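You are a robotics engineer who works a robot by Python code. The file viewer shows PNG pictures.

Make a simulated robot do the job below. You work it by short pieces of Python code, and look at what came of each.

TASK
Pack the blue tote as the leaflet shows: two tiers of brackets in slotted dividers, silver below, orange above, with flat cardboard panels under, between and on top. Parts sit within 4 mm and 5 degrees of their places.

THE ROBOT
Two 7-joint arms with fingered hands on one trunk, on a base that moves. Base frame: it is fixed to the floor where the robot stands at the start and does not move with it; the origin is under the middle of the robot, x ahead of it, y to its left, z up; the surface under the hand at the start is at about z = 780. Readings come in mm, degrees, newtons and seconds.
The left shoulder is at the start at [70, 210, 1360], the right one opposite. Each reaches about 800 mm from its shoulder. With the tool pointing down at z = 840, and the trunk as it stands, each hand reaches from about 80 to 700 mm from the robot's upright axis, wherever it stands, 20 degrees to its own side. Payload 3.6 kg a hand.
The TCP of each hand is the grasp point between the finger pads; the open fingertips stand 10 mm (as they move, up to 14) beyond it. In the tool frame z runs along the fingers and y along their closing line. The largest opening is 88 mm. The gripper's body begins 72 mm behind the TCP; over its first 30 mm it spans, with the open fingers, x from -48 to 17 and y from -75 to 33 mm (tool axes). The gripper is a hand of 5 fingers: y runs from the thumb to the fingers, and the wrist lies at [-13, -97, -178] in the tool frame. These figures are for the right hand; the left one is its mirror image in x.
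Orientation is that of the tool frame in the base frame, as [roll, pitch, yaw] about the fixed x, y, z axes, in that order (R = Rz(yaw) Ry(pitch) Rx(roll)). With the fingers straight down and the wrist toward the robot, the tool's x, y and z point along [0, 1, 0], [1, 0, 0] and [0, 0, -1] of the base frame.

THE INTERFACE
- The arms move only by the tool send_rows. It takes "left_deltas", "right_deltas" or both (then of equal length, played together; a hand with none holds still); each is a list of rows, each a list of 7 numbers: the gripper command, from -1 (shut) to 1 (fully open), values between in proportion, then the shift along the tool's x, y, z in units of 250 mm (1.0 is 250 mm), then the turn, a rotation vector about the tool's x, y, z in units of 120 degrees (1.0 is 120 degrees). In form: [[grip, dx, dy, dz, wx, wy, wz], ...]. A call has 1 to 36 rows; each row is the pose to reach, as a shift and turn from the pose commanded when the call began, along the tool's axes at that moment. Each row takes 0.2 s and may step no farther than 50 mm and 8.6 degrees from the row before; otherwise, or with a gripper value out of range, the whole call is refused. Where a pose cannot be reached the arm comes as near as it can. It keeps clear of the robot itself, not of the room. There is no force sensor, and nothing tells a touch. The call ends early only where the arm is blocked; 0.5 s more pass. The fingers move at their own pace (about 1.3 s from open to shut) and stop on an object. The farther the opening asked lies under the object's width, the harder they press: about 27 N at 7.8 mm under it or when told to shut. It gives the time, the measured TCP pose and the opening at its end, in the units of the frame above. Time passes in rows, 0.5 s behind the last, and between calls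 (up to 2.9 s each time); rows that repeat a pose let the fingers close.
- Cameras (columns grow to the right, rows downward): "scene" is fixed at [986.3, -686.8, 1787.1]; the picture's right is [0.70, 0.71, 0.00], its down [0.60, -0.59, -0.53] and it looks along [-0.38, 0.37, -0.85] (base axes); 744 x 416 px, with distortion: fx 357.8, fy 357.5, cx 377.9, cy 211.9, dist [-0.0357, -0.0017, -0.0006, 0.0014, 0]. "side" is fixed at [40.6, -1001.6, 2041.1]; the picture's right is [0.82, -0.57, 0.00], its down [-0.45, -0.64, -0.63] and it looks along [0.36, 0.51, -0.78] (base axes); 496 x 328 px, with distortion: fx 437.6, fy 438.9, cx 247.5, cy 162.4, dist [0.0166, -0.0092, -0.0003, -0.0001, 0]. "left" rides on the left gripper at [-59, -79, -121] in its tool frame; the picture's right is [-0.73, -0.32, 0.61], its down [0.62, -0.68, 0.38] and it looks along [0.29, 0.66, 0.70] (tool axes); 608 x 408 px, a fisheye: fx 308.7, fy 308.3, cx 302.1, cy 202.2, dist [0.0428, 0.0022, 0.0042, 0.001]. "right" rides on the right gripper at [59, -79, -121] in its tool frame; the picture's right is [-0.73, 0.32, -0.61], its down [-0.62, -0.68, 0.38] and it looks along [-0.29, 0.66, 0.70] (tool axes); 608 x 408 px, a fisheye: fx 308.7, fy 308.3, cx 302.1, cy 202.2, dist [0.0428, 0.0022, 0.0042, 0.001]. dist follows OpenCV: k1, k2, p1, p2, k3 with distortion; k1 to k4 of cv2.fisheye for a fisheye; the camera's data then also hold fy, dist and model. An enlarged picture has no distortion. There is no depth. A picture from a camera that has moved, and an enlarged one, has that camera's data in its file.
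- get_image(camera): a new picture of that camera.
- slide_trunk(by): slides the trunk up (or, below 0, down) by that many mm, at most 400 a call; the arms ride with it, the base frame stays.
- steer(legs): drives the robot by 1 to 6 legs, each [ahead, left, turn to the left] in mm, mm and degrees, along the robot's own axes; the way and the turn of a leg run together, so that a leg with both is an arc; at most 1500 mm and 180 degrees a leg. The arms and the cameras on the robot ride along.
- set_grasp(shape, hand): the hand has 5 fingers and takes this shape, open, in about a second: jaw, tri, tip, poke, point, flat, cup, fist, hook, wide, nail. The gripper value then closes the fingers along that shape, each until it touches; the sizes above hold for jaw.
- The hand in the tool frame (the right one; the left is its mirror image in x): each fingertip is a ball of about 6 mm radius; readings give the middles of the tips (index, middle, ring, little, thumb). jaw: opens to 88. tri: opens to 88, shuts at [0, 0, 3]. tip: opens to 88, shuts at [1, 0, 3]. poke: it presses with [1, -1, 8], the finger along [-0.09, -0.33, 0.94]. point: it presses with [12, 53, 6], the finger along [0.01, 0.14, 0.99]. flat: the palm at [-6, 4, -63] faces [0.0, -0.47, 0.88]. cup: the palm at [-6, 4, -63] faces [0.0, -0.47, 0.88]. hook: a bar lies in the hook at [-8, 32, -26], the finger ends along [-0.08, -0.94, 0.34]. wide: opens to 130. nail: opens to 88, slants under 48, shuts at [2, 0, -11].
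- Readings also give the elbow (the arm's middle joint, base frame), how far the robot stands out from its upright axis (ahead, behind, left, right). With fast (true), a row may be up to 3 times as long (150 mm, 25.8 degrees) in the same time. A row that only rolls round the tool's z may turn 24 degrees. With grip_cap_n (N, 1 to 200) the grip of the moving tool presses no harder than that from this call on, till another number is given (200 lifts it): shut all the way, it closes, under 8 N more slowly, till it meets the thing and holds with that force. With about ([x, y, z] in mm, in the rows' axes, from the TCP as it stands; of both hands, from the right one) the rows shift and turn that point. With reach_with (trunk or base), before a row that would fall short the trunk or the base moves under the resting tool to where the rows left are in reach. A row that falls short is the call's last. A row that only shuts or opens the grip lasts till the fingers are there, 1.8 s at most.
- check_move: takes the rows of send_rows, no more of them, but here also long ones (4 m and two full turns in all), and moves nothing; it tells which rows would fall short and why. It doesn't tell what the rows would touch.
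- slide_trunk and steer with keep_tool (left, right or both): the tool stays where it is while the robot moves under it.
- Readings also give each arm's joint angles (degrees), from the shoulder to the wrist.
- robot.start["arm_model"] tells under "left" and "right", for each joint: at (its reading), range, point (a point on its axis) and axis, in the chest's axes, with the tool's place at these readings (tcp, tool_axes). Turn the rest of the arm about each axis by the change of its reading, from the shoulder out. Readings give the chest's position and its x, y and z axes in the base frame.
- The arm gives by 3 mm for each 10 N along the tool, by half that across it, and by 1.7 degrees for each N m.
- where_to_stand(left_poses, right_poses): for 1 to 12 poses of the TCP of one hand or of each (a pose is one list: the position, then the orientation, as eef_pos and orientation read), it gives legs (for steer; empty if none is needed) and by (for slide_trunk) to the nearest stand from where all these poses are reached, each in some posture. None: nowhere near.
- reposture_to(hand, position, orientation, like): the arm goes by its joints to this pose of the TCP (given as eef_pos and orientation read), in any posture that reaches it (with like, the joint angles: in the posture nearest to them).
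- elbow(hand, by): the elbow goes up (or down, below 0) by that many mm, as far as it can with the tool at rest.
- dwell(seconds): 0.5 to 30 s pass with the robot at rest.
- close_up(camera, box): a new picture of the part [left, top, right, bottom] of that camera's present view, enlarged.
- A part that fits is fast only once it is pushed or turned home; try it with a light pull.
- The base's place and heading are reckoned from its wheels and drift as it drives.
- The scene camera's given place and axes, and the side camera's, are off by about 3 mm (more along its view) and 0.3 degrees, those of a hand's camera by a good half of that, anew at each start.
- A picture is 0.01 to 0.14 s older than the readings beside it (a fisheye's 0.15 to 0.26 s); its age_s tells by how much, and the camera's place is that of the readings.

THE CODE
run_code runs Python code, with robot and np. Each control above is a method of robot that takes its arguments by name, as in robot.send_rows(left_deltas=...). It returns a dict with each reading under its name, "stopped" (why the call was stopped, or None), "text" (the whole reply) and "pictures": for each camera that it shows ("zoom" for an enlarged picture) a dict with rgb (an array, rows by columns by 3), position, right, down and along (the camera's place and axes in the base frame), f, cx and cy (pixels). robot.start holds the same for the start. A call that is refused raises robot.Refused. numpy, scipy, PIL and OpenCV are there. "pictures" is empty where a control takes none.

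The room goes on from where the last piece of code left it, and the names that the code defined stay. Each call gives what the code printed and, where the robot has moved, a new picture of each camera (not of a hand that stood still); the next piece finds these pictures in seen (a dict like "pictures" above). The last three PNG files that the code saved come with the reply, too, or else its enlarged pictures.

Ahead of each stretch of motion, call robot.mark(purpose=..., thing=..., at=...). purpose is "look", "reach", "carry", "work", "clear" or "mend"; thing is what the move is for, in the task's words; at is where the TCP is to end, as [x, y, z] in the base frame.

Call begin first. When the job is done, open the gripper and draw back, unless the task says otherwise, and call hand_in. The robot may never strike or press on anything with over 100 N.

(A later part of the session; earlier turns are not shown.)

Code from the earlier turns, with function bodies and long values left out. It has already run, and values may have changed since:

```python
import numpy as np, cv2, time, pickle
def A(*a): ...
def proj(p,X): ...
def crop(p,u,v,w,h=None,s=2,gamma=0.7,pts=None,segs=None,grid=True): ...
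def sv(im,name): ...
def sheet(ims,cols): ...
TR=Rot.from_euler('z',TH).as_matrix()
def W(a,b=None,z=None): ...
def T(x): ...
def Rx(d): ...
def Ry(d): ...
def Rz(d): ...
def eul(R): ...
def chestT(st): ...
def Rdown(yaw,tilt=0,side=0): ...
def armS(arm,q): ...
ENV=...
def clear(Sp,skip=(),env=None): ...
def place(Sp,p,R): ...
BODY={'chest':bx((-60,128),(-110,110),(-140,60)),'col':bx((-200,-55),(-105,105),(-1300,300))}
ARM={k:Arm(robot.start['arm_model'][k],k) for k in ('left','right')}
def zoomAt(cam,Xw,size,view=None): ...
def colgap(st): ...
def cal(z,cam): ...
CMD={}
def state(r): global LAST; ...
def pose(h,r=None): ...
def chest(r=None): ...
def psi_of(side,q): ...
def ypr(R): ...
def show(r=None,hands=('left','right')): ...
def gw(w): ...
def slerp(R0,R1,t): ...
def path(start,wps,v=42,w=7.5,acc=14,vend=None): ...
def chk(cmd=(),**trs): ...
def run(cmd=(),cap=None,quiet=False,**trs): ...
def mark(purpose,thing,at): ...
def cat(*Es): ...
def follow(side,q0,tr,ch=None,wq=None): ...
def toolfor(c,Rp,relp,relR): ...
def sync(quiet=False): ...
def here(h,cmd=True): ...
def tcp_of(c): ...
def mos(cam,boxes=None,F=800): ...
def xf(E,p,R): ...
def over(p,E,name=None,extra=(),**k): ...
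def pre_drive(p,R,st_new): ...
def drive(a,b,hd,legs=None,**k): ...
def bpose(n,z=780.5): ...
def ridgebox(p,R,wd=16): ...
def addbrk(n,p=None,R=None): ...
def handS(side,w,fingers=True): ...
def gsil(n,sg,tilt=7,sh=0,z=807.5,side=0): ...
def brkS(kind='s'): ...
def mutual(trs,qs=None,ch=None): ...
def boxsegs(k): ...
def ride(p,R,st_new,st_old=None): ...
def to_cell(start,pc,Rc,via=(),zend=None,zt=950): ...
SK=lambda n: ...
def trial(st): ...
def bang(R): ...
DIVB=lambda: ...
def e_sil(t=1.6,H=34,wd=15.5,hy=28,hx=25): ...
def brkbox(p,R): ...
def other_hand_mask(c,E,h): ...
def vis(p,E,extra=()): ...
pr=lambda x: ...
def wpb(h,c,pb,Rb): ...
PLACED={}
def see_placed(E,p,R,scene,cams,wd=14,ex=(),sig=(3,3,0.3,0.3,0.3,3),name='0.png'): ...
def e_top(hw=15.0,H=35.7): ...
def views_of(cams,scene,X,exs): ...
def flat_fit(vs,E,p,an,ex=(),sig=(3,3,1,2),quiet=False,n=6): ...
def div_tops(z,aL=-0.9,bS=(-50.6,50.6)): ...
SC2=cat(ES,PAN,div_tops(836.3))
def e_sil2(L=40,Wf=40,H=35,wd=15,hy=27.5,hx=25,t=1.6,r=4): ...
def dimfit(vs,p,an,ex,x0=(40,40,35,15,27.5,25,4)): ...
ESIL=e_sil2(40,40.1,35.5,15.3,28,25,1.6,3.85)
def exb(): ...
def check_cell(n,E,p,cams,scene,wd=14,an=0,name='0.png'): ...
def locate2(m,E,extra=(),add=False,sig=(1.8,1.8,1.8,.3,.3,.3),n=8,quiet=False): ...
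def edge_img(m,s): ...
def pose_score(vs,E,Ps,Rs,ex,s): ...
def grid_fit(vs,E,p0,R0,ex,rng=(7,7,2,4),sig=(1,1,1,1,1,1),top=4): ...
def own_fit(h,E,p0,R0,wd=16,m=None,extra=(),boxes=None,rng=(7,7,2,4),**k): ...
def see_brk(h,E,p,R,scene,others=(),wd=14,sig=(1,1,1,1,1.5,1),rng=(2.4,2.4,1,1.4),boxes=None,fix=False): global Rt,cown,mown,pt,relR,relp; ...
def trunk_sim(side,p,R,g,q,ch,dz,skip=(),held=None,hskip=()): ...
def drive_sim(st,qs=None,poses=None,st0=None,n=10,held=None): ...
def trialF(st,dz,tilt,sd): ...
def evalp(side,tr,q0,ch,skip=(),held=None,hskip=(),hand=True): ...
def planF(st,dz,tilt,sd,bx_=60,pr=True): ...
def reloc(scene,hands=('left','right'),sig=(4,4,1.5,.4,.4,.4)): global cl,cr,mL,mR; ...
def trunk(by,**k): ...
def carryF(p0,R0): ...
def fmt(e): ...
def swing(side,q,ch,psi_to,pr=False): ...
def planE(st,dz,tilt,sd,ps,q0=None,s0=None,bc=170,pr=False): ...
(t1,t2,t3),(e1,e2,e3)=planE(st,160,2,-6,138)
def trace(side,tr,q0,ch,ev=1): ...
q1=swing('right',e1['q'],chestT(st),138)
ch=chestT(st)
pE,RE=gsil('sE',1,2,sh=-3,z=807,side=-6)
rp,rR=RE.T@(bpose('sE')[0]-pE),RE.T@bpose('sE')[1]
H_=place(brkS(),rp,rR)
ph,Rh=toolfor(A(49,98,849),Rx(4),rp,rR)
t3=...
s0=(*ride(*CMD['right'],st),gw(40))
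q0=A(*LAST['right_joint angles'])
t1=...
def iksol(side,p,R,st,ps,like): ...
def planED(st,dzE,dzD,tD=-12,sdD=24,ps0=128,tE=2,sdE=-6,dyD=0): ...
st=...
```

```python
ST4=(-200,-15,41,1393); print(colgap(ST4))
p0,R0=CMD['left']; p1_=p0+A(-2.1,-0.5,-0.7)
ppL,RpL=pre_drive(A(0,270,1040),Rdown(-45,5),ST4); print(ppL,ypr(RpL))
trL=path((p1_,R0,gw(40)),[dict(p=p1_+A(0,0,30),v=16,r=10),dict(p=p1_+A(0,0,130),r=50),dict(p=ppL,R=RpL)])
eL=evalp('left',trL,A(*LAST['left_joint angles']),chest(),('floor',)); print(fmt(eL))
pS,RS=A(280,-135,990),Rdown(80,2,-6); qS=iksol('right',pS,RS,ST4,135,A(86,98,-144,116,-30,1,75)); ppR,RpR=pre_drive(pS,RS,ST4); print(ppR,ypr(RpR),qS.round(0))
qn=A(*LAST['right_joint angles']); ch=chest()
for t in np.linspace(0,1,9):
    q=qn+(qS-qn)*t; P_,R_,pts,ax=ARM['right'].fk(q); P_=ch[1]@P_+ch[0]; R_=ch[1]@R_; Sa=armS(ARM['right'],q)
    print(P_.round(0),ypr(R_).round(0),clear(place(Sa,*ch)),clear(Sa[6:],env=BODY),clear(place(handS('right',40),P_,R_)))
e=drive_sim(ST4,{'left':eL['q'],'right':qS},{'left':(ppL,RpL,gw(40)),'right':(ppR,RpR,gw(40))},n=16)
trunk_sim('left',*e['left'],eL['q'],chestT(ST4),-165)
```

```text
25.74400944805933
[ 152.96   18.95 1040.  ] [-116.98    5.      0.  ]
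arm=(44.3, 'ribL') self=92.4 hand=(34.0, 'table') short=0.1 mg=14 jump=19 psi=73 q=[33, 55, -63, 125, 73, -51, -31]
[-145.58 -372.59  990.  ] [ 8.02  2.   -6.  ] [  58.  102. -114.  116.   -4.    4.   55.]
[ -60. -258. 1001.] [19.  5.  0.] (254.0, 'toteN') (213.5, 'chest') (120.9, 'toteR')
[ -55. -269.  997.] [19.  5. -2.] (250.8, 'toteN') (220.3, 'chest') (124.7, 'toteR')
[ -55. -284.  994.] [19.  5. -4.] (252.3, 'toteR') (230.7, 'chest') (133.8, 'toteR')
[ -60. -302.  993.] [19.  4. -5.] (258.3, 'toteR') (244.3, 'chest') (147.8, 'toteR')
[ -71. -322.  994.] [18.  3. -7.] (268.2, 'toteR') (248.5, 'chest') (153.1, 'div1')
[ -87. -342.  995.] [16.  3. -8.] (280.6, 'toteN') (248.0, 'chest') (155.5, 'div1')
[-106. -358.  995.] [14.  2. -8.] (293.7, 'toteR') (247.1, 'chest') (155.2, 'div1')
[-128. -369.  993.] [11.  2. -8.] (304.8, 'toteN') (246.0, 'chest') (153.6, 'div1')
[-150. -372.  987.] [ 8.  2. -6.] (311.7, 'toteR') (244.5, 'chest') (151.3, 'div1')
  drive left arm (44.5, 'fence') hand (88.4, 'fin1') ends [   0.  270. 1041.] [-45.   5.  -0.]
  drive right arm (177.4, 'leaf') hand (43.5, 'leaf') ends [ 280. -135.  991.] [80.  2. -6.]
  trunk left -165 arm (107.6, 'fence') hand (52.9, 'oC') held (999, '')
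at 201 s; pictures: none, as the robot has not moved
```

```python
r=run(cmd=('left',),left=[(p1_,R0,-1),(p1_,R0,gw(40))],quiet=True)
mark('clear','silver bracket',ppL)
r=run(cmd=('left',),left=trL)
p,R=check_cell('sF',ESIL,A(50.4,0,788.3),('left','right','scene'),SC2)
```

```text
t 205.0 stopped None stand [-179.9  121.   -31.  1393.7]
  left [ 155.7   19.9 1037.6] [-116.9    5.1   -0.2] w 39.8 q [ 34.  55. -64. 125.  73. -50. -31.] psi 74
   err [ 2.7  1.  -2.4] [0.   0.22 0.1 ]
cam [ 1.7   3.3   0.    0.09 -0.12 -0.23] scores [596, 596, 596, 596, 596] of 751
cam [ 0.27 -0.53 -0.47  0.   -0.03 -0.15] scores [510, 510, 510, 510, 510] of 737
flat [ 52.2  -0.4 788. ] -0.4 [152, 152, 151, 147, 146, 120]
flat [ 52.4   0.1 788. ] -0.2 [92, 91, 91]
flat [ 54.2   1.7 788. ] -0.2 [56, 56, 56]
flat [ 51.7  -0.3 788. ] 0.2 [56, 56, 56]
at 205 s; pictures: scene, left, side, 0.png
```

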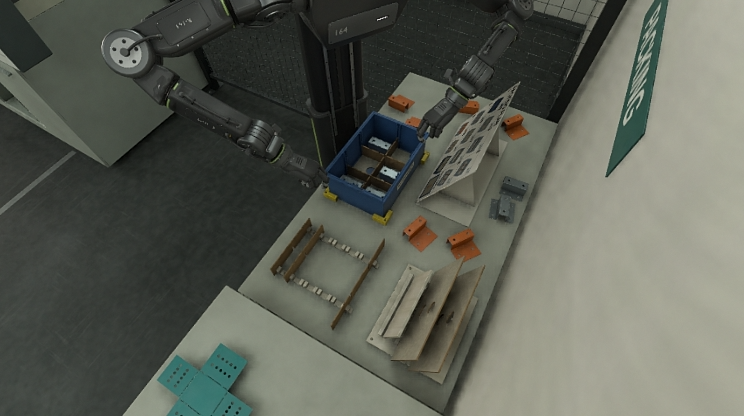

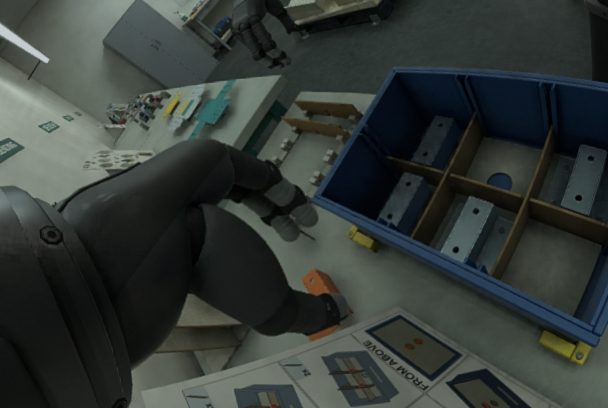

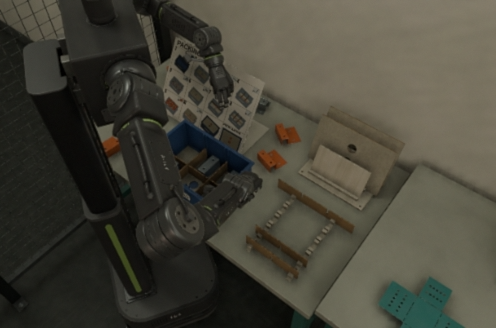

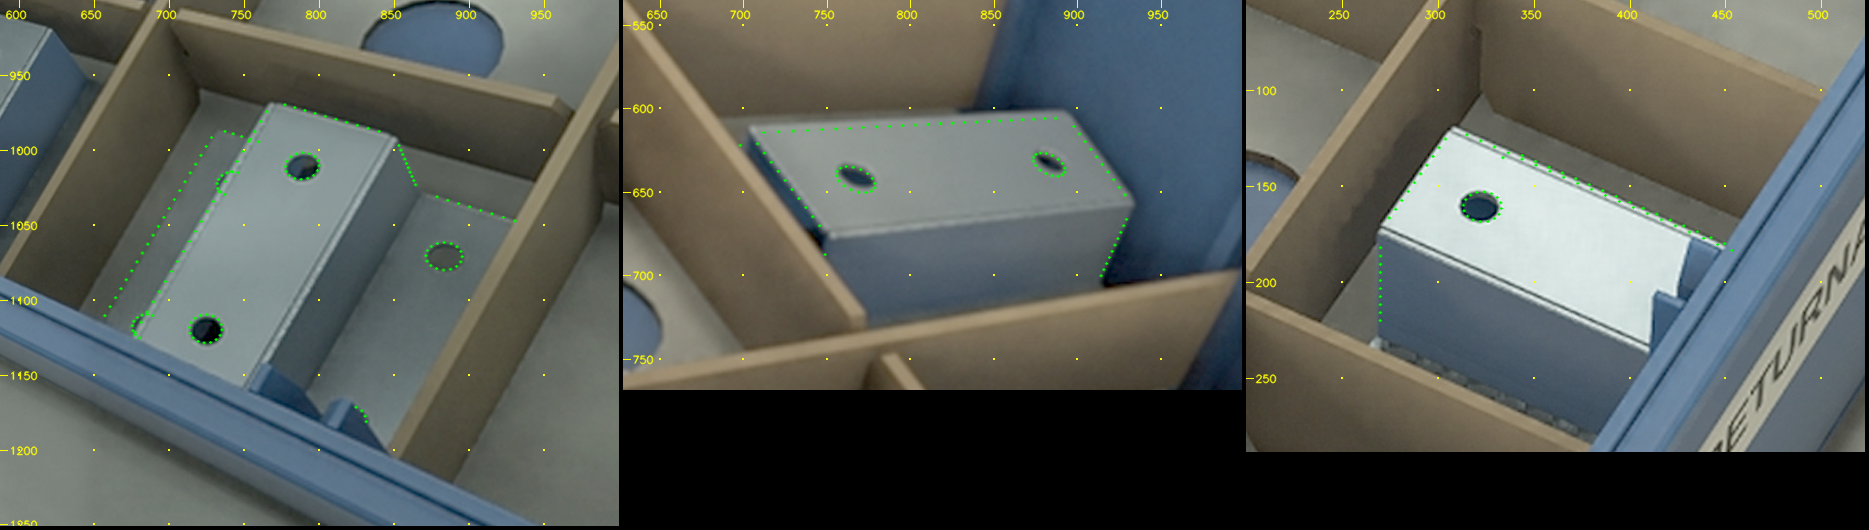

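```python
PLACED['sF']=(A(52.4,0,788.3),Rz(-0.2)); addbrk('sF',*PLACED['sF'])
def repost(h,p,R,like):
    r=state(robot.reposture_to(hand=h,position=[float(x) for x in W(p)],orientation=[float(x) for x in eul(TR@R)],like=[float(x) for x in like])); sync(); show(r,(h,)); return r
mark('reach','silver bracket',pE)
r=repost('right',ppR,RpR,qS)
e=drive_sim(ST4,n=16)
```

```text
sync left [ 152.7   18.9 1039.5] [-116.99    5.04    0.05] read-cmd [ 3.3  0.6 -2.4]
sync right [-145.3 -372.3  989.8] [ 8.02  1.99 -6.  ] read-cmd [-0.3 -0.3 -0. ]
t 208.6 stopped None stand [-179.9  121.   -31.  1391.4]
  right [-145.6 -372.6  989.8] [ 8.   2.1 -6. ] w 39.8 q [  55.  102. -112.  117.   -2.    3.   52.] psi 135
  drive left arm (42.2, 'fence') hand (88.2, 'fin1') ends [  -0.  270. 1041.] [-45.   5.   0.]
  drive right arm (177.8, 'leaf') hand (43.2, 'leaf') ends [ 280. -135.  991.] [80.  2. -6.]
at 209 s; pictures: scene, right, side
```

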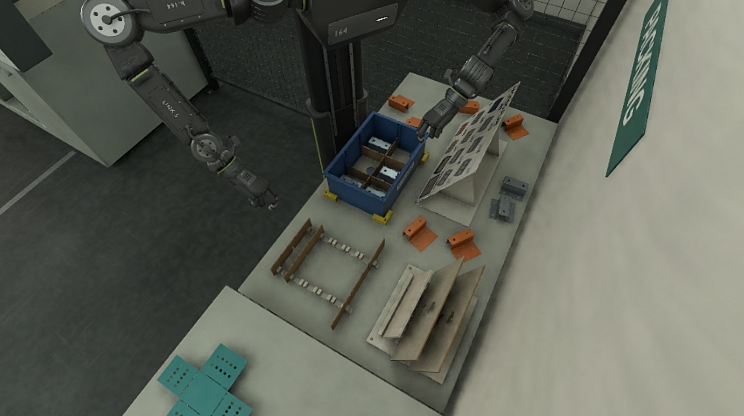

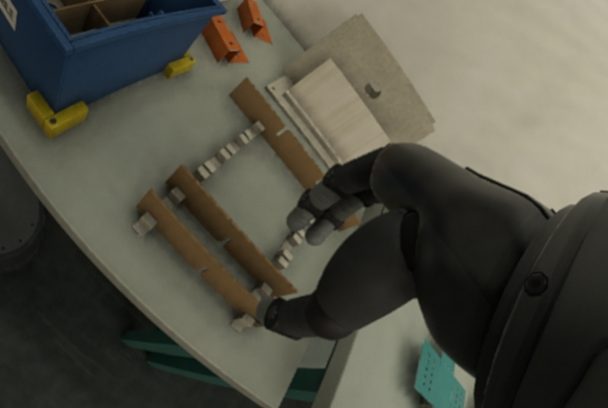

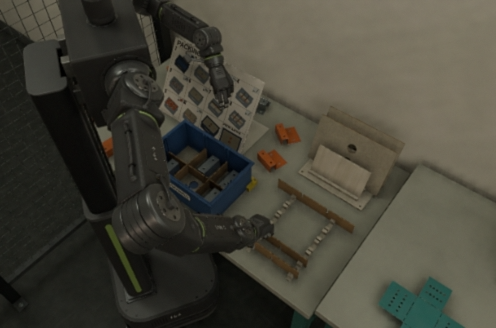

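```python
r=drive(*ST4[:3])
cs=reloc(SC2,sig=(5,5,1.5,.4,.4,.4))
```

```text
sync left [  -1.7  270.9 1038.3] [-45.05   5.06  -0.  ] read-cmd [0.2 1.9 1.6]
sync right [ 277.  -136.9  989.8] [79.73  2.01 -6.09] read-cmd [-0.9 -1.1  1. ]
[[-34.0, -143.0, 72.0]] None [-201.6  -14.2   40.9 1392.5]
cam [-0.93  1.14  0.76  0.08 -0.14  0.03] scores [662, 662, 662, 662, 662] of 762
cam [ 1.25 -0.32  2.33 -0.13 -0.56 -0.16] scores [309, 306, 306, 306, 305] of 756
L [ 1.85  0.6  -0.24 -0.28 -0.01 -0.17] R [-1.65 -0.15  0.11  0.23  0.06  0.11] dz 0.52 stand [  16.21  426.16 -138.58] sd [0.6 0.5 0.8] [0.6 0.5 0.8] 1.0
    left 4 [-0.28 -0.85 -0.52 -0.11 -0.11  0.2 ]
    right 4 [-0.29  0.12  0.97 -0.01 -0.03  0.13]
    left 5 [-0.27 -0.01 -0.26 -0.12  0.1  -0.07]
    right 5 [ 0.3  -0.04 -0.41  0.17  0.52  0.11]
left true-cmd [ 0.3 -0.4 -0.1] [-0.03 -0.15 -0.08]
right true-cmd [-0.7 -0.5 -1.5] [-0.45  0.31  0.13]
[-200.   -13.    41.  1392.5]
at 212 s; pictures: scene, right, left, side, 0.png
```

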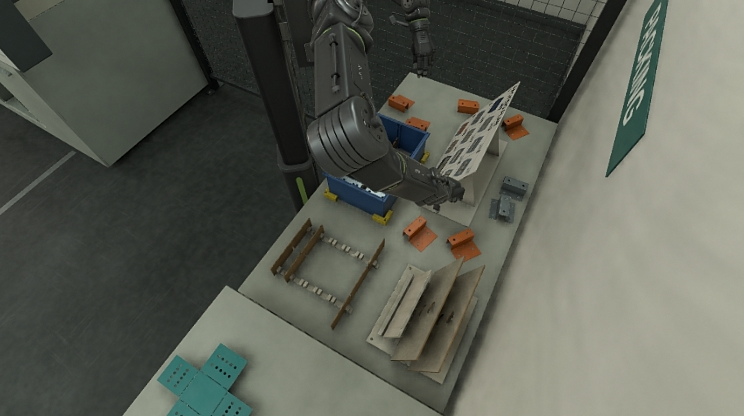

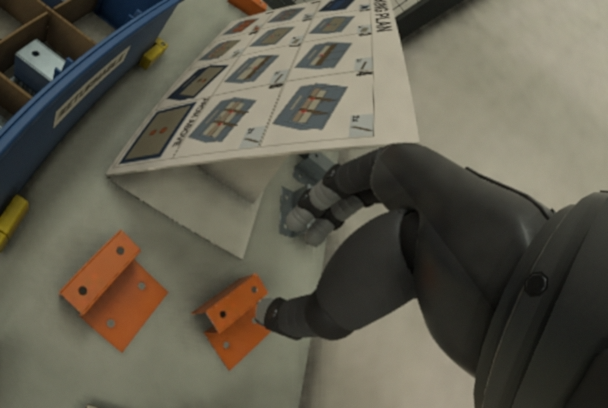

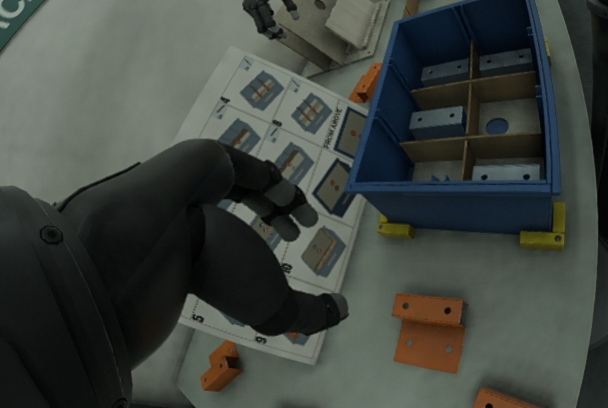

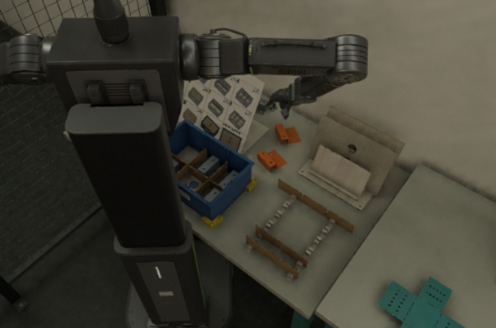

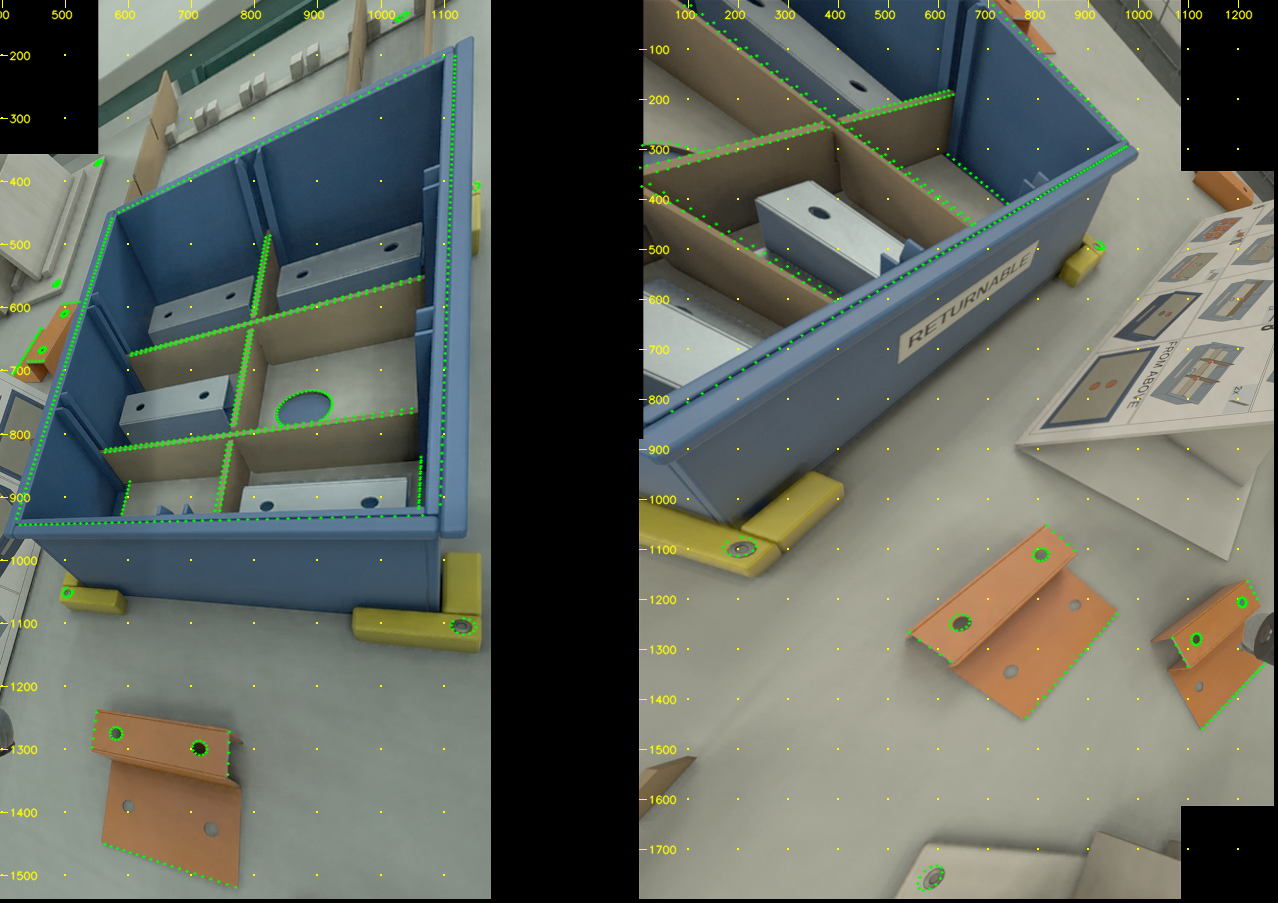

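```python
pE,RE=gsil('sE',1,2,sh=-3,z=807,side=-6); dzE=160
t1=path(here('right',True),[dict(p=A(385,-125,990),r=60),dict(p=A(428,0,995),R=RE,r=60,g=gw(50)),dict(p=pE+A(0,0,dzE+35))],v=36)
e1=evalp('right',t1,A(*LAST['right_joint angles']),chest(),SK('sE')); print(fmt(e1))
r=run(cmd=('right',),right=t1)
q=A(*LAST['right_joint angles']); trunk_sim('right',*here('right',True),q,chest(),-dzE,SK('sE')); trunk_sim('left',*here('left',True),A(*LAST['left_joint angles']),chest(),-dzE)
ch2=(chest()[0]-A(0,0,dzE),chest()[1]); t2=path((pE+A(0,0,35),RE,gw(50)),[dict(p=pE,v=14)]); print(fmt(evalp('right',t2,q,ch2,SK('sE'))))
mR=mos('right'); EF=cat(*[xf(ESIL,*bpose(n)) for n in ('sD','sE')]); exF=[ridgebox(*bpose(n),14) for n in ('sD','sE')]
c2=locate2(mR,EF,extra=exF,sig=(2.5,2.5,2,.25,.25,.25)); OFFF=tcp_of(c2)[0]-CMD['right'][0]; print('true-cmd',OFFF.round(1))
sv(over(c2,EF,w=800,extra=exF),'0.png')
```

```text
arm=(20.7, 'wall') self=199.8 hand=(41.7, 'leaf') short=0.0 mg=30 jump=17 psi=85 q=[56, 47, -73, 67, -83, 39, 131]
t 215.3 stopped None stand [-200.   -12.9   41.  1391.4]
  right [ 432.1  171.5 1004.3] [92.9  2.1 -6. ] w 50.5 q [ 56.  48. -74.  70. -83.  39. 132.] psi 86
   err [-2.1 -1.4  2.3] [0.09 0.   0.11]
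  trunk right -160 arm (5.8, 'leaf') hand (26.4, 'leaf') held (999, '')
  trunk left -160 arm (106.6, 'fence') hand (55.4, 'oC') held (999, '')
arm=(-5.9, 'leaf') self=192.6 hand=(21.7, 'sD') short=0.0 mg=43 jump=3 psi=85 q=[53, 44, -72, 61, -80, 37, 125]
cam [-0.83 -0.88 -3.81 -0.22 -0.26  0.2 ] scores [396, 396, 396, 396, 396] of 476
true-cmd [-2.6 -3.1  1.5]
at 215 s; pictures: scene, right, side, 0.png
```

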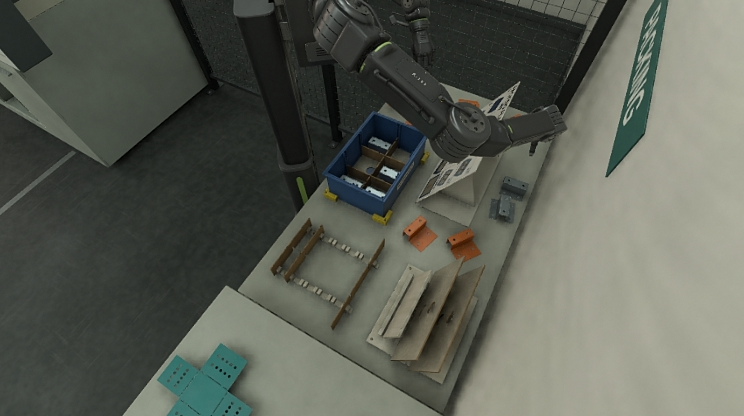

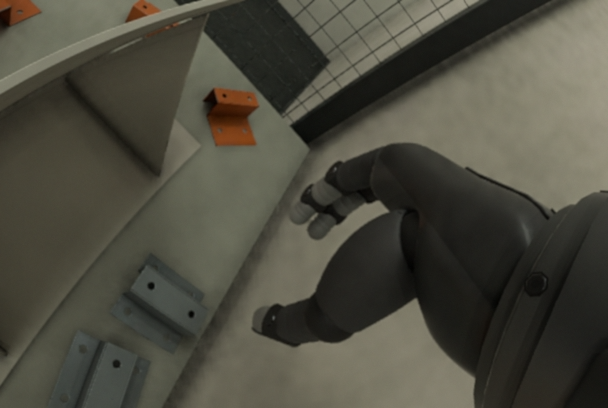

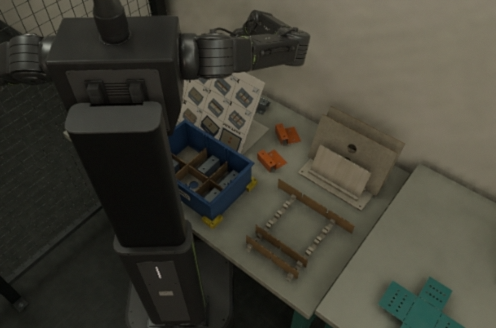

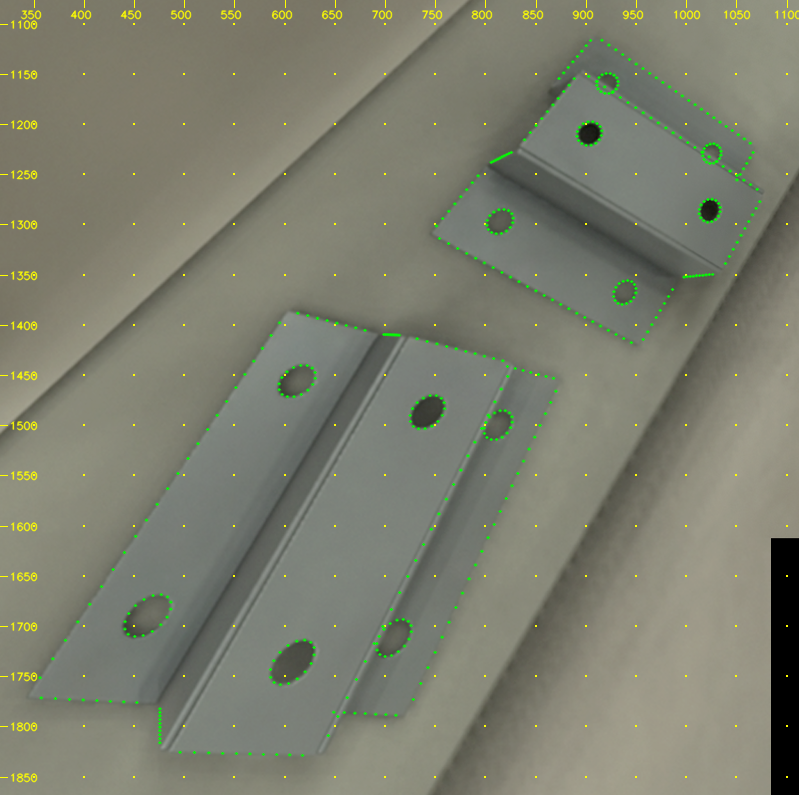

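```python
q=A(*LAST['right_joint angles']); pg=pE-OFFF+A(0,0,0.5); t2=path((pg+A(0,0,35),RE,gw(50)),[dict(p=pg,v=14)])
for ps in (128,134,138,142):
    q1=swing('right',q,chest(),ps); print('   ',fmt(evalp('right',t2,q1,ch2,SK('sE'))))
print(LAST['right_elbow'],(chest()[1]@ARM['right'].fk(q)[2][3]+chest()[0]).round(0),T(A(*LAST['right_elbow'])).round(0))
```

```text
swing 86->128 max step 4 clear (23.9, 'wall') elbow dz 92 [  88.   43. -133.   70.  -21.   19.  101.]
    arm=(24.4, 'leaf') self=193.2 hand=(24.3, 'sD') short=0.0 mg=17 jump=3 psi=126 q=[79, 40, -126, 60, -19, 21, 96]
  swing 86->134 max step 4 clear (23.9, 'wall') elbow dz 103 [  91.   41. -140.   70.   -6.   18.   91.]
    arm=(27.5, 'leaf') self=190.1 hand=(24.3, 'sD') short=0.0 mg=10 jump=3 psi=133 q=[82, 38, -134, 60, -5, 21, 87]
  swing 86->138 max step 4 clear (23.9, 'wall') elbow dz 109 [  93.   39. -144.   70.    5.   18.   83.]
    arm=(29.1, 'leaf') self=187.6 hand=(24.3, 'sD') short=0.0 mg=5 jump=3 psi=137 q=[84, 36, -139, 60, 6, 21, 80]
  swing blocked at 142
  swing 86->142 max step 4 clear (23.9, 'wall') elbow dz 113 [  94.   38. -147.   70.   11.   18.   78.]
    arm=(28.6, 'wall') self=185.9 hand=(24.3, 'sD') short=0.0 mg=2 jump=3 psi=140 q=[85, 35, -142, 60, 12, 21, 76]
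[735.0, -217.1, 1270.1] [ 273. -161. 1272.] [ 275. -162. 1270.]
at 215 s; pictures: none, as the robot has not moved
```

```python
r=state(robot.elbow(hand='right',by=105)); sync(); show(r,('right',))
q=A(*LAST['right_joint angles']); trunk_sim('right',*here('right',True),q,chest(),-dzE,SK('sE'))
ch2=(chest()[0]-A(0,0,dzE),chest()[1]); print(fmt(evalp('right',t2,q,ch2,SK('sE'))))
mR=mos('right'); c2=locate2(mR,EF,extra=exF,sig=(2.5,2.5,2,.25,.25,.25)); OFFF=tcp_of(c2)[0]-CMD['right'][0]; print('true-cmd',OFFF.round(1))
def draw_arm(c,side,size=900):
    Sp=np.vstack([place(armS(ARM[side],A(*LAST[side+'_joint angles'])),*chest()),place(handS(side,LAST[side+'_width']),*pose(side))]); uv=proj(c,Sp[:,:3]); zc=(Sp[:,:3]-c['position'])@c['along']; rr=Sp[:,3]*c['f']/zc
    H,Wd=c['rgb'].shape[:2]; s=size/Wd; im=crop(c,Wd/2,H/2,Wd,H,s=s,gamma=0.55,grid=False); m=np.zeros(im.shape[:2],np.uint8)
    for (u,v),r_ in zip(uv,rr): cv2.circle(m,(int(16*s*u),int(16*s*v)),int(16*s*r_),255,-1,8,4)
    cs_,_=cv2.findContours(m,cv2.RETR_LIST,cv2.CHAIN_APPROX_NONE); cv2.drawContours(im,cs_,-1,(0,255,0),1); return im
sv(sheet([draw_arm(cal(zoomAt('scene',W(380,30,1180),260),'scene'),'right'),draw_arm(cal(zoomAt('side',W(380,30,1180),160),'side'),'right')],2),'0.png')
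```

```text
sync left [  -0.5  272.3 1038.3] [-44.98   5.06  -0.  ] read-cmd [ 0.2  0.8 -0.3]
sync right [ 434.6  172.4 1002.3] [92.81  2.01 -6.02] read-cmd [-3.5  1.1 -0.7]
t 217.1 stopped None stand [-200.   -13.    41.  1392.4]
  right [ 431.   173.5 1001.6] [92.9  2.1 -6. ] w 50.5 q [  91.   40. -140.   70.   -4.   18.   89.] psi 134
  trunk right -160 arm (36.1, 'wall') hand (26.7, 'leaf') held (999, '')
arm=(27.6, 'leaf') self=189.5 hand=(24.3, 'sD') short=0.0 mg=9 jump=3 psi=133 q=[82, 37, -134, 59, -3, 21, 86]
cam [-0.96 -1.24 -2.79 -0.12 -0.31  0.21] scores [401, 401, 401, 401, 401] of 476
true-cmd [-2.8 -2.   0.8]
at 217 s; pictures: scene, side, 0.png
```

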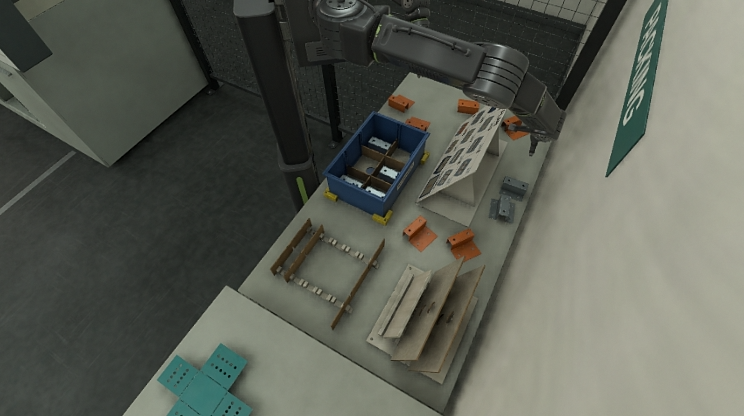

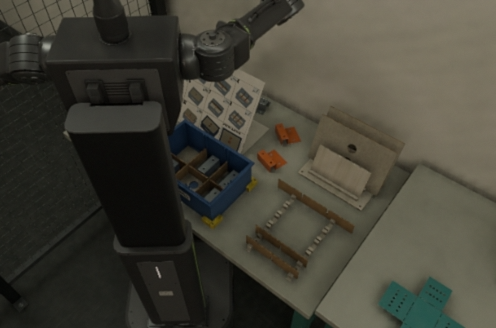

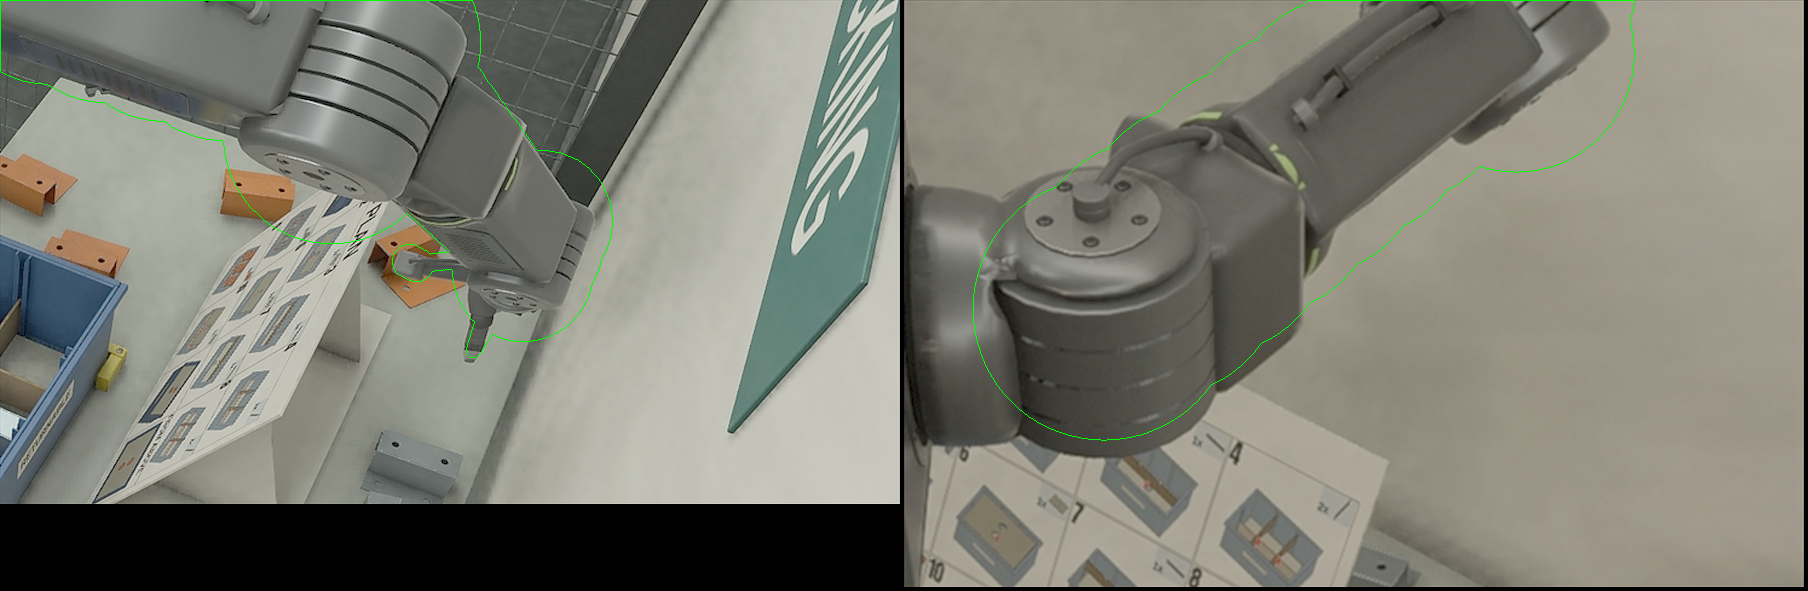

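```python
r=trunk(-dzE)
pg=pE-OFFF+A(0,0,0.5); t2=path(here('right',True),[dict(p=pg+A(0,0,22),R=RE,r=8,v=14),dict(p=pg,v=14)])
print(fmt(evalp('right',t2,A(*LAST['right_joint angles']),chest(),SK('sE'))))
r=run(cmd=('right',),right=t2)
mR,cr,p,R,relp,relR=own_fit('right',ESIL,bpose('sE')[0]-OFFF*A(1,1,0),bpose('sE')[1],wd=15)
```

```text
sync left [ -0.5 272.3 878.3] [-44.98   5.06  -0.  ] read-cmd [ 0.   1.3 -0.7]
sync right [432.6 172.8 842.5] [92.81  2.01 -6.01] read-cmd [-0.3  1.2  0.7]
None [-200.   -12.9   41.  1230.4] 219.7
arm=(28.0, 'leaf') self=189.6 hand=(23.4, 'sD') short=0.0 mg=9 jump=3 psi=133 q=[83, 37, -135, 60, -3, 21, 86]
t 220.8 stopped None stand [-200.   -12.9   41.  1230.6]
  right [435.2 175.2 805.2] [93.   1.9 -5.9] w 50.5 q [  82.   38. -133.   61.   -7.   20.   88.] psi 132
   err [-1.8  0.4 -1.5] [-0.11  0.09  0.19]
grid [94, 93, 84, 81]
[439.6 175.9 780.2] [3.5 0.8 0.1] TCP in bracket [-2.6 -0.5 26.5] [89.3  1.2 -5.9]
at 221 s; pictures: scene, right, left, side, 0.png
```

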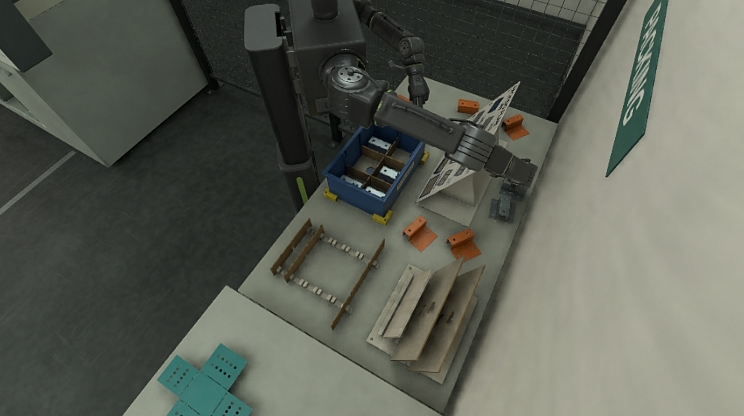

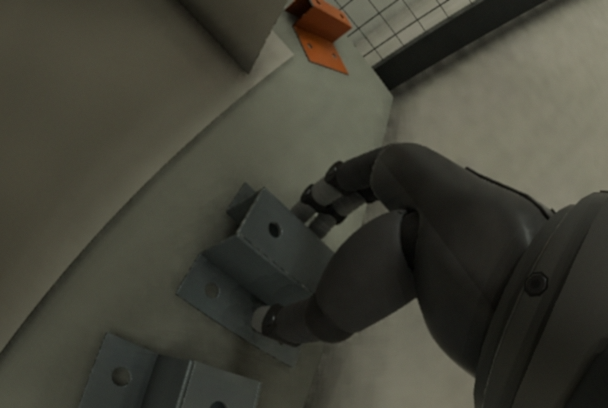

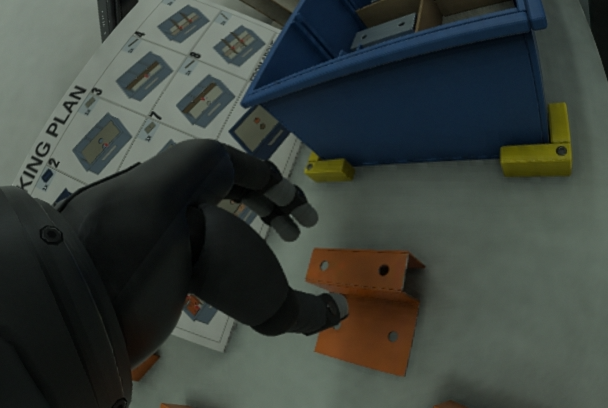

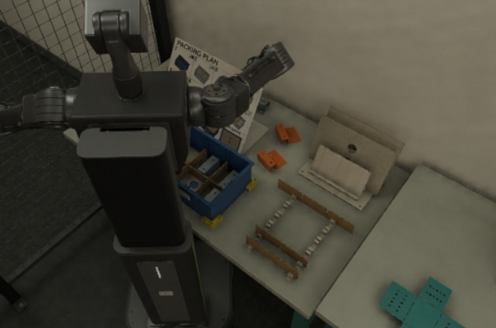

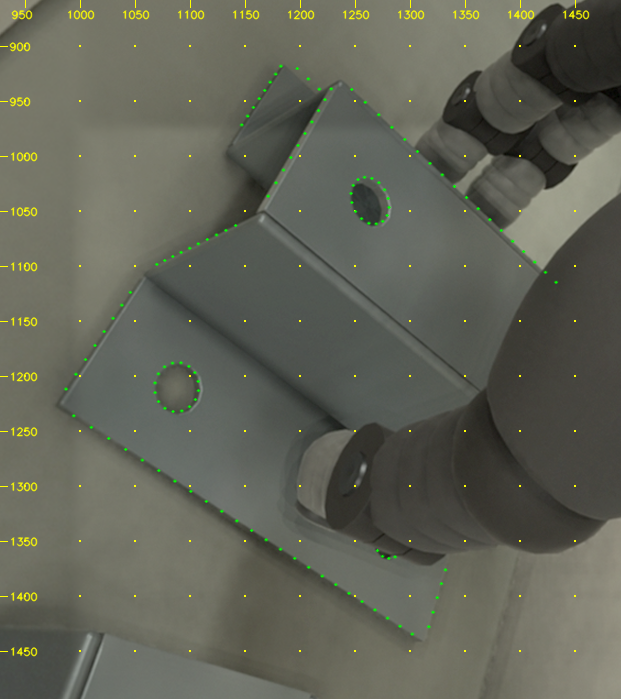

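```python
p0,R0=CMD['right']; p0=p0+A(0.5,1.2,1.5)
r=run(cmd=('right',),right=[(p0,R0,gw(46)),(p0,R0,-1)],cap=10)
mR,cr,p,R,relp,relR=own_fit('right',ESIL,p,R,wd=15,rng=(4,4,1.5,2.7))
for k in ('sE','sEf'): ENV.pop(k)
HELD=place(brkS(),relp,relR); RbE=Rx(4); ph,Rh=toolfor(A(48.5,97,851),RbE,relp,relR)
def carryE(p0,R0): return path((p0,R0,-1),[dict(p=A(425,-20,968),r=60),dict(p=A(358,-140,968),R=Rdown(80,2,-6),r=60),dict(p=A(205,-130,968),R=Rdown(85,3,-6),r=70),dict(p=A(ph[0],ph[1]-2,962),R=Rh,r=35),dict(p=ph,v=24)],v=38)
t3=carryE(p0+A(0,0,dzE),R0); chU=(chest()[0]+A(0,0,dzE),chest()[1]); q=A(*LAST['right_joint angles'])
trunk_sim('right',p0,R0,gw(32),q,chest(),dzE,('table',),HELD,('table','leafbase'))
print(fmt(evalp('right',t3,q,chU,(),HELD)),ypr(Rh)); trace('right',t3,q,chU,2)
mutual({'right':t3,'left':[(CMD['left'][0]+A(0,0,dzE),CMD['left'][1],gw(40))]},ch=chU)
```

```text
t 222.7 stopped None stand [-200.   -12.9   41.  1230.6]
  right [436.3 176.8 808.5] [93.   1.9 -5.9] w 27.2 q [  83.   38. -133.   61.   -7.   20.   88.] psi 132
   err [-1.3  0.7  0.3] [-0.11  0.09  0.19]
grid [106, 105, 102, 91]
[440.  173.8 780.7] [ 2.9 -1.1 -0.5] TCP in bracket [-2.6  1.9 27.5] [89.9  3.1 -6.5]
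  trunk right 160 arm (27.3, 'leaf') hand (29.8, 'leaf') held (18.9, 'sDf')
arm=(30.4, 'wall') self=86.7 hand=(39.3, 'wall') held=(28.1, 'leaf') short=0.0 mg=4 jump=15 psi=98 q=[51, 38, -132, 116, -32, -56, 91] [89.92  7.1  -6.48]
0 [437. 162. 968.] [  83.   40. -133.   62.   -7.   20.   87.] psi 131 0.0 (30.4, 'wall')
2 [432.  97. 968.] [  84.   51. -133.   71.   -9.   19.   82.] psi 130 0.0 (34.9, 'wall')
4 [427.  22. 968.] [  84.   63. -133.   78.  -11.   21.   76.] psi 130 0.0 (38.7, 'wall')
6 [407. -50. 968.] [  85.   75. -134.   86.  -13.   20.   73.] psi 130 0.0 (63.1, 'wall')
8 [ 367. -114.  968.] [  88.   89. -138.   96.  -19.   15.   74.] psi 129 0.0 (113.0, 'wall')
10 [ 297. -136.  968.] [  84.  100. -138.  109.  -30.    9.   77.] psi 130 0.0 (151.5, 'pan2')
12 [ 224. -122.  968.] [  82.  103. -143.  121.  -33.   -0.   74.] psi 134 0.0 (175.2, 'leaf')
14 [166. -75. 967.] [  72.   92. -142.  130.  -44.  -19.   85.] psi 143 0.0 (178.7, 'leaf')
16 [123. -14. 965.] [  68.   75. -143.  135.  -38.  -38.   85.] psi 139 0.0 (170.5, 'toteF')
18 [ 79.  48. 963.] [  63.   57. -138.  136.  -30.  -54.   84.] psi 117 0.0 (168.6, 'toteF')
20 [ 46.  95. 937.] [  57.   43. -133.  129.  -26.  -60.   85.] psi 97 0.0 (145.0, 'leaf')
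22 [ 46.  97. 890.] [  52.   39. -132.  119.  -31.  -56.   90.] psi 98 0.0 (101.3, 'rib2')
arms apart 133 @20 [310, 310, 310, 310, 310, 282, 177, 138]
at 223 s; pictures: scene, right, side, 0.png
```

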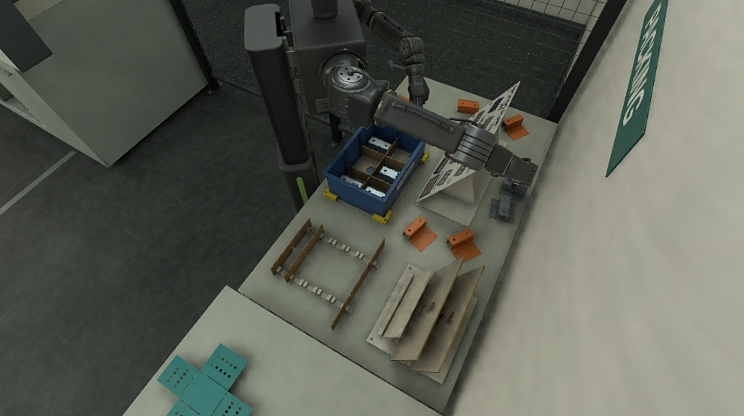

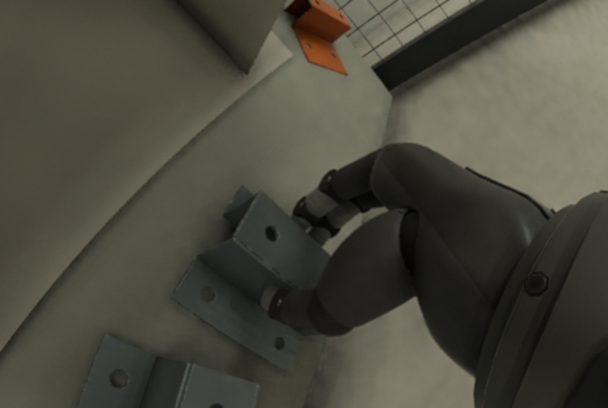

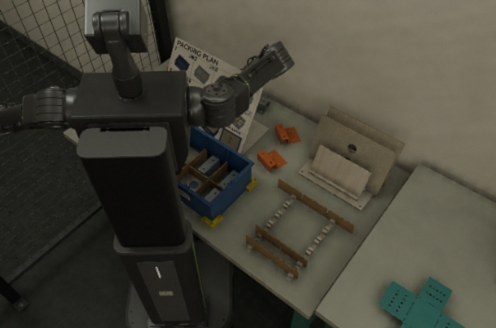

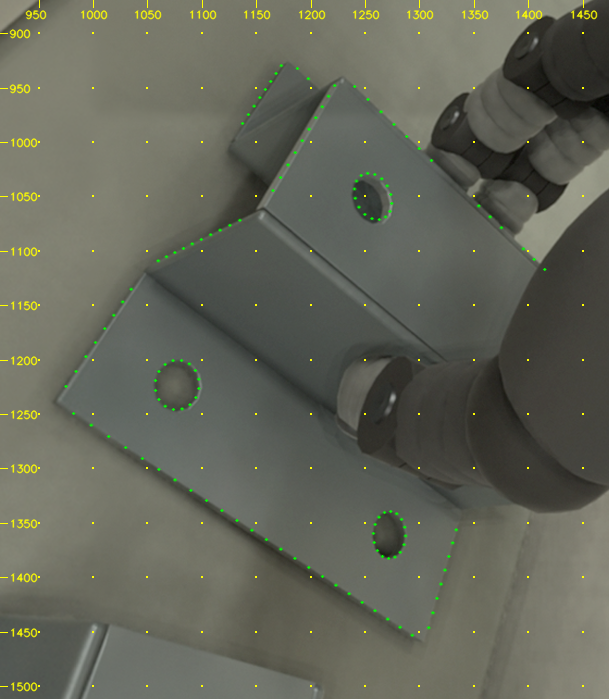

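```python
mark('carry','silver bracket',A(48,102,817))
r=trunk(dzE)
RbE=Rx(3); ph,Rh=toolfor(A(48.5,97,851),RbE,relp,relR)
t3=carryE(*CMD['right']); print(fmt(evalp('right',t3,A(*LAST['right_joint angles']),chest(),(),HELD)))
c_=chk(cmd=('right',),right=t3)
if 'every row is in reach' in c_['text']:
    r=run(cmd=('right',),right=t3)
    p,R=see_brk('right',ESIL,A(48.5,97,851),RbE,SC2,others=('left',))
```

```text
sync left [  -0.5  272.3 1038.3] [-44.98   5.06  -0.  ] read-cmd [-0.5  0.6 -1.3]
sync right [436.8 176.  968.1] [92.81  1.99 -5.98] read-cmd [ 0.   0.1 -0.3]
None [-200.   -12.9   41.  1391.2] 225.2
arm=(30.9, 'wall') self=85.4 hand=(39.9, 'wall') held=(28.1, 'leaf') short=0.0 mg=4 jump=17 psi=97 q=[51, 38, -132, 116, -30, -56, 90]
check(24 rows): every row is in reach
t 231.4 stopped None stand [-200.   -12.9   41.  1391.5]
  right [ 46.9  98.8 879.9] [89.8  6.  -6.5] w 26.2 q [  41.   44. -118.  117.  -29.  -51.   79.] psi 86
   err [1.  1.4 1.3] [-0.13 -0.06 -0.16]
cam [ 2.   -2.59  0.59 -0.15 -0.36  0.2 ] scores [230, 230, 230, 181, 175] of 683
by rel [ 47.7  98.9 852.2] [-0.1  2.7 -0.3]
cam [ 0.18  1.4  -0.07  0.2   0.    0.03] scores [489, 489, 488, 488, 488] of 550
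grid [158, 157, 153, 126]
true-cmd [-0.7  2.   1.2] bracket [ 48.   98.5 851.5] [-0.7  4.7 -0.2] TCP in it [-2.8  3.2 28.1] [90.6  1.1 -6.3]
at 231 s; pictures: scene, right, left, side, 0.png, 1.png
```

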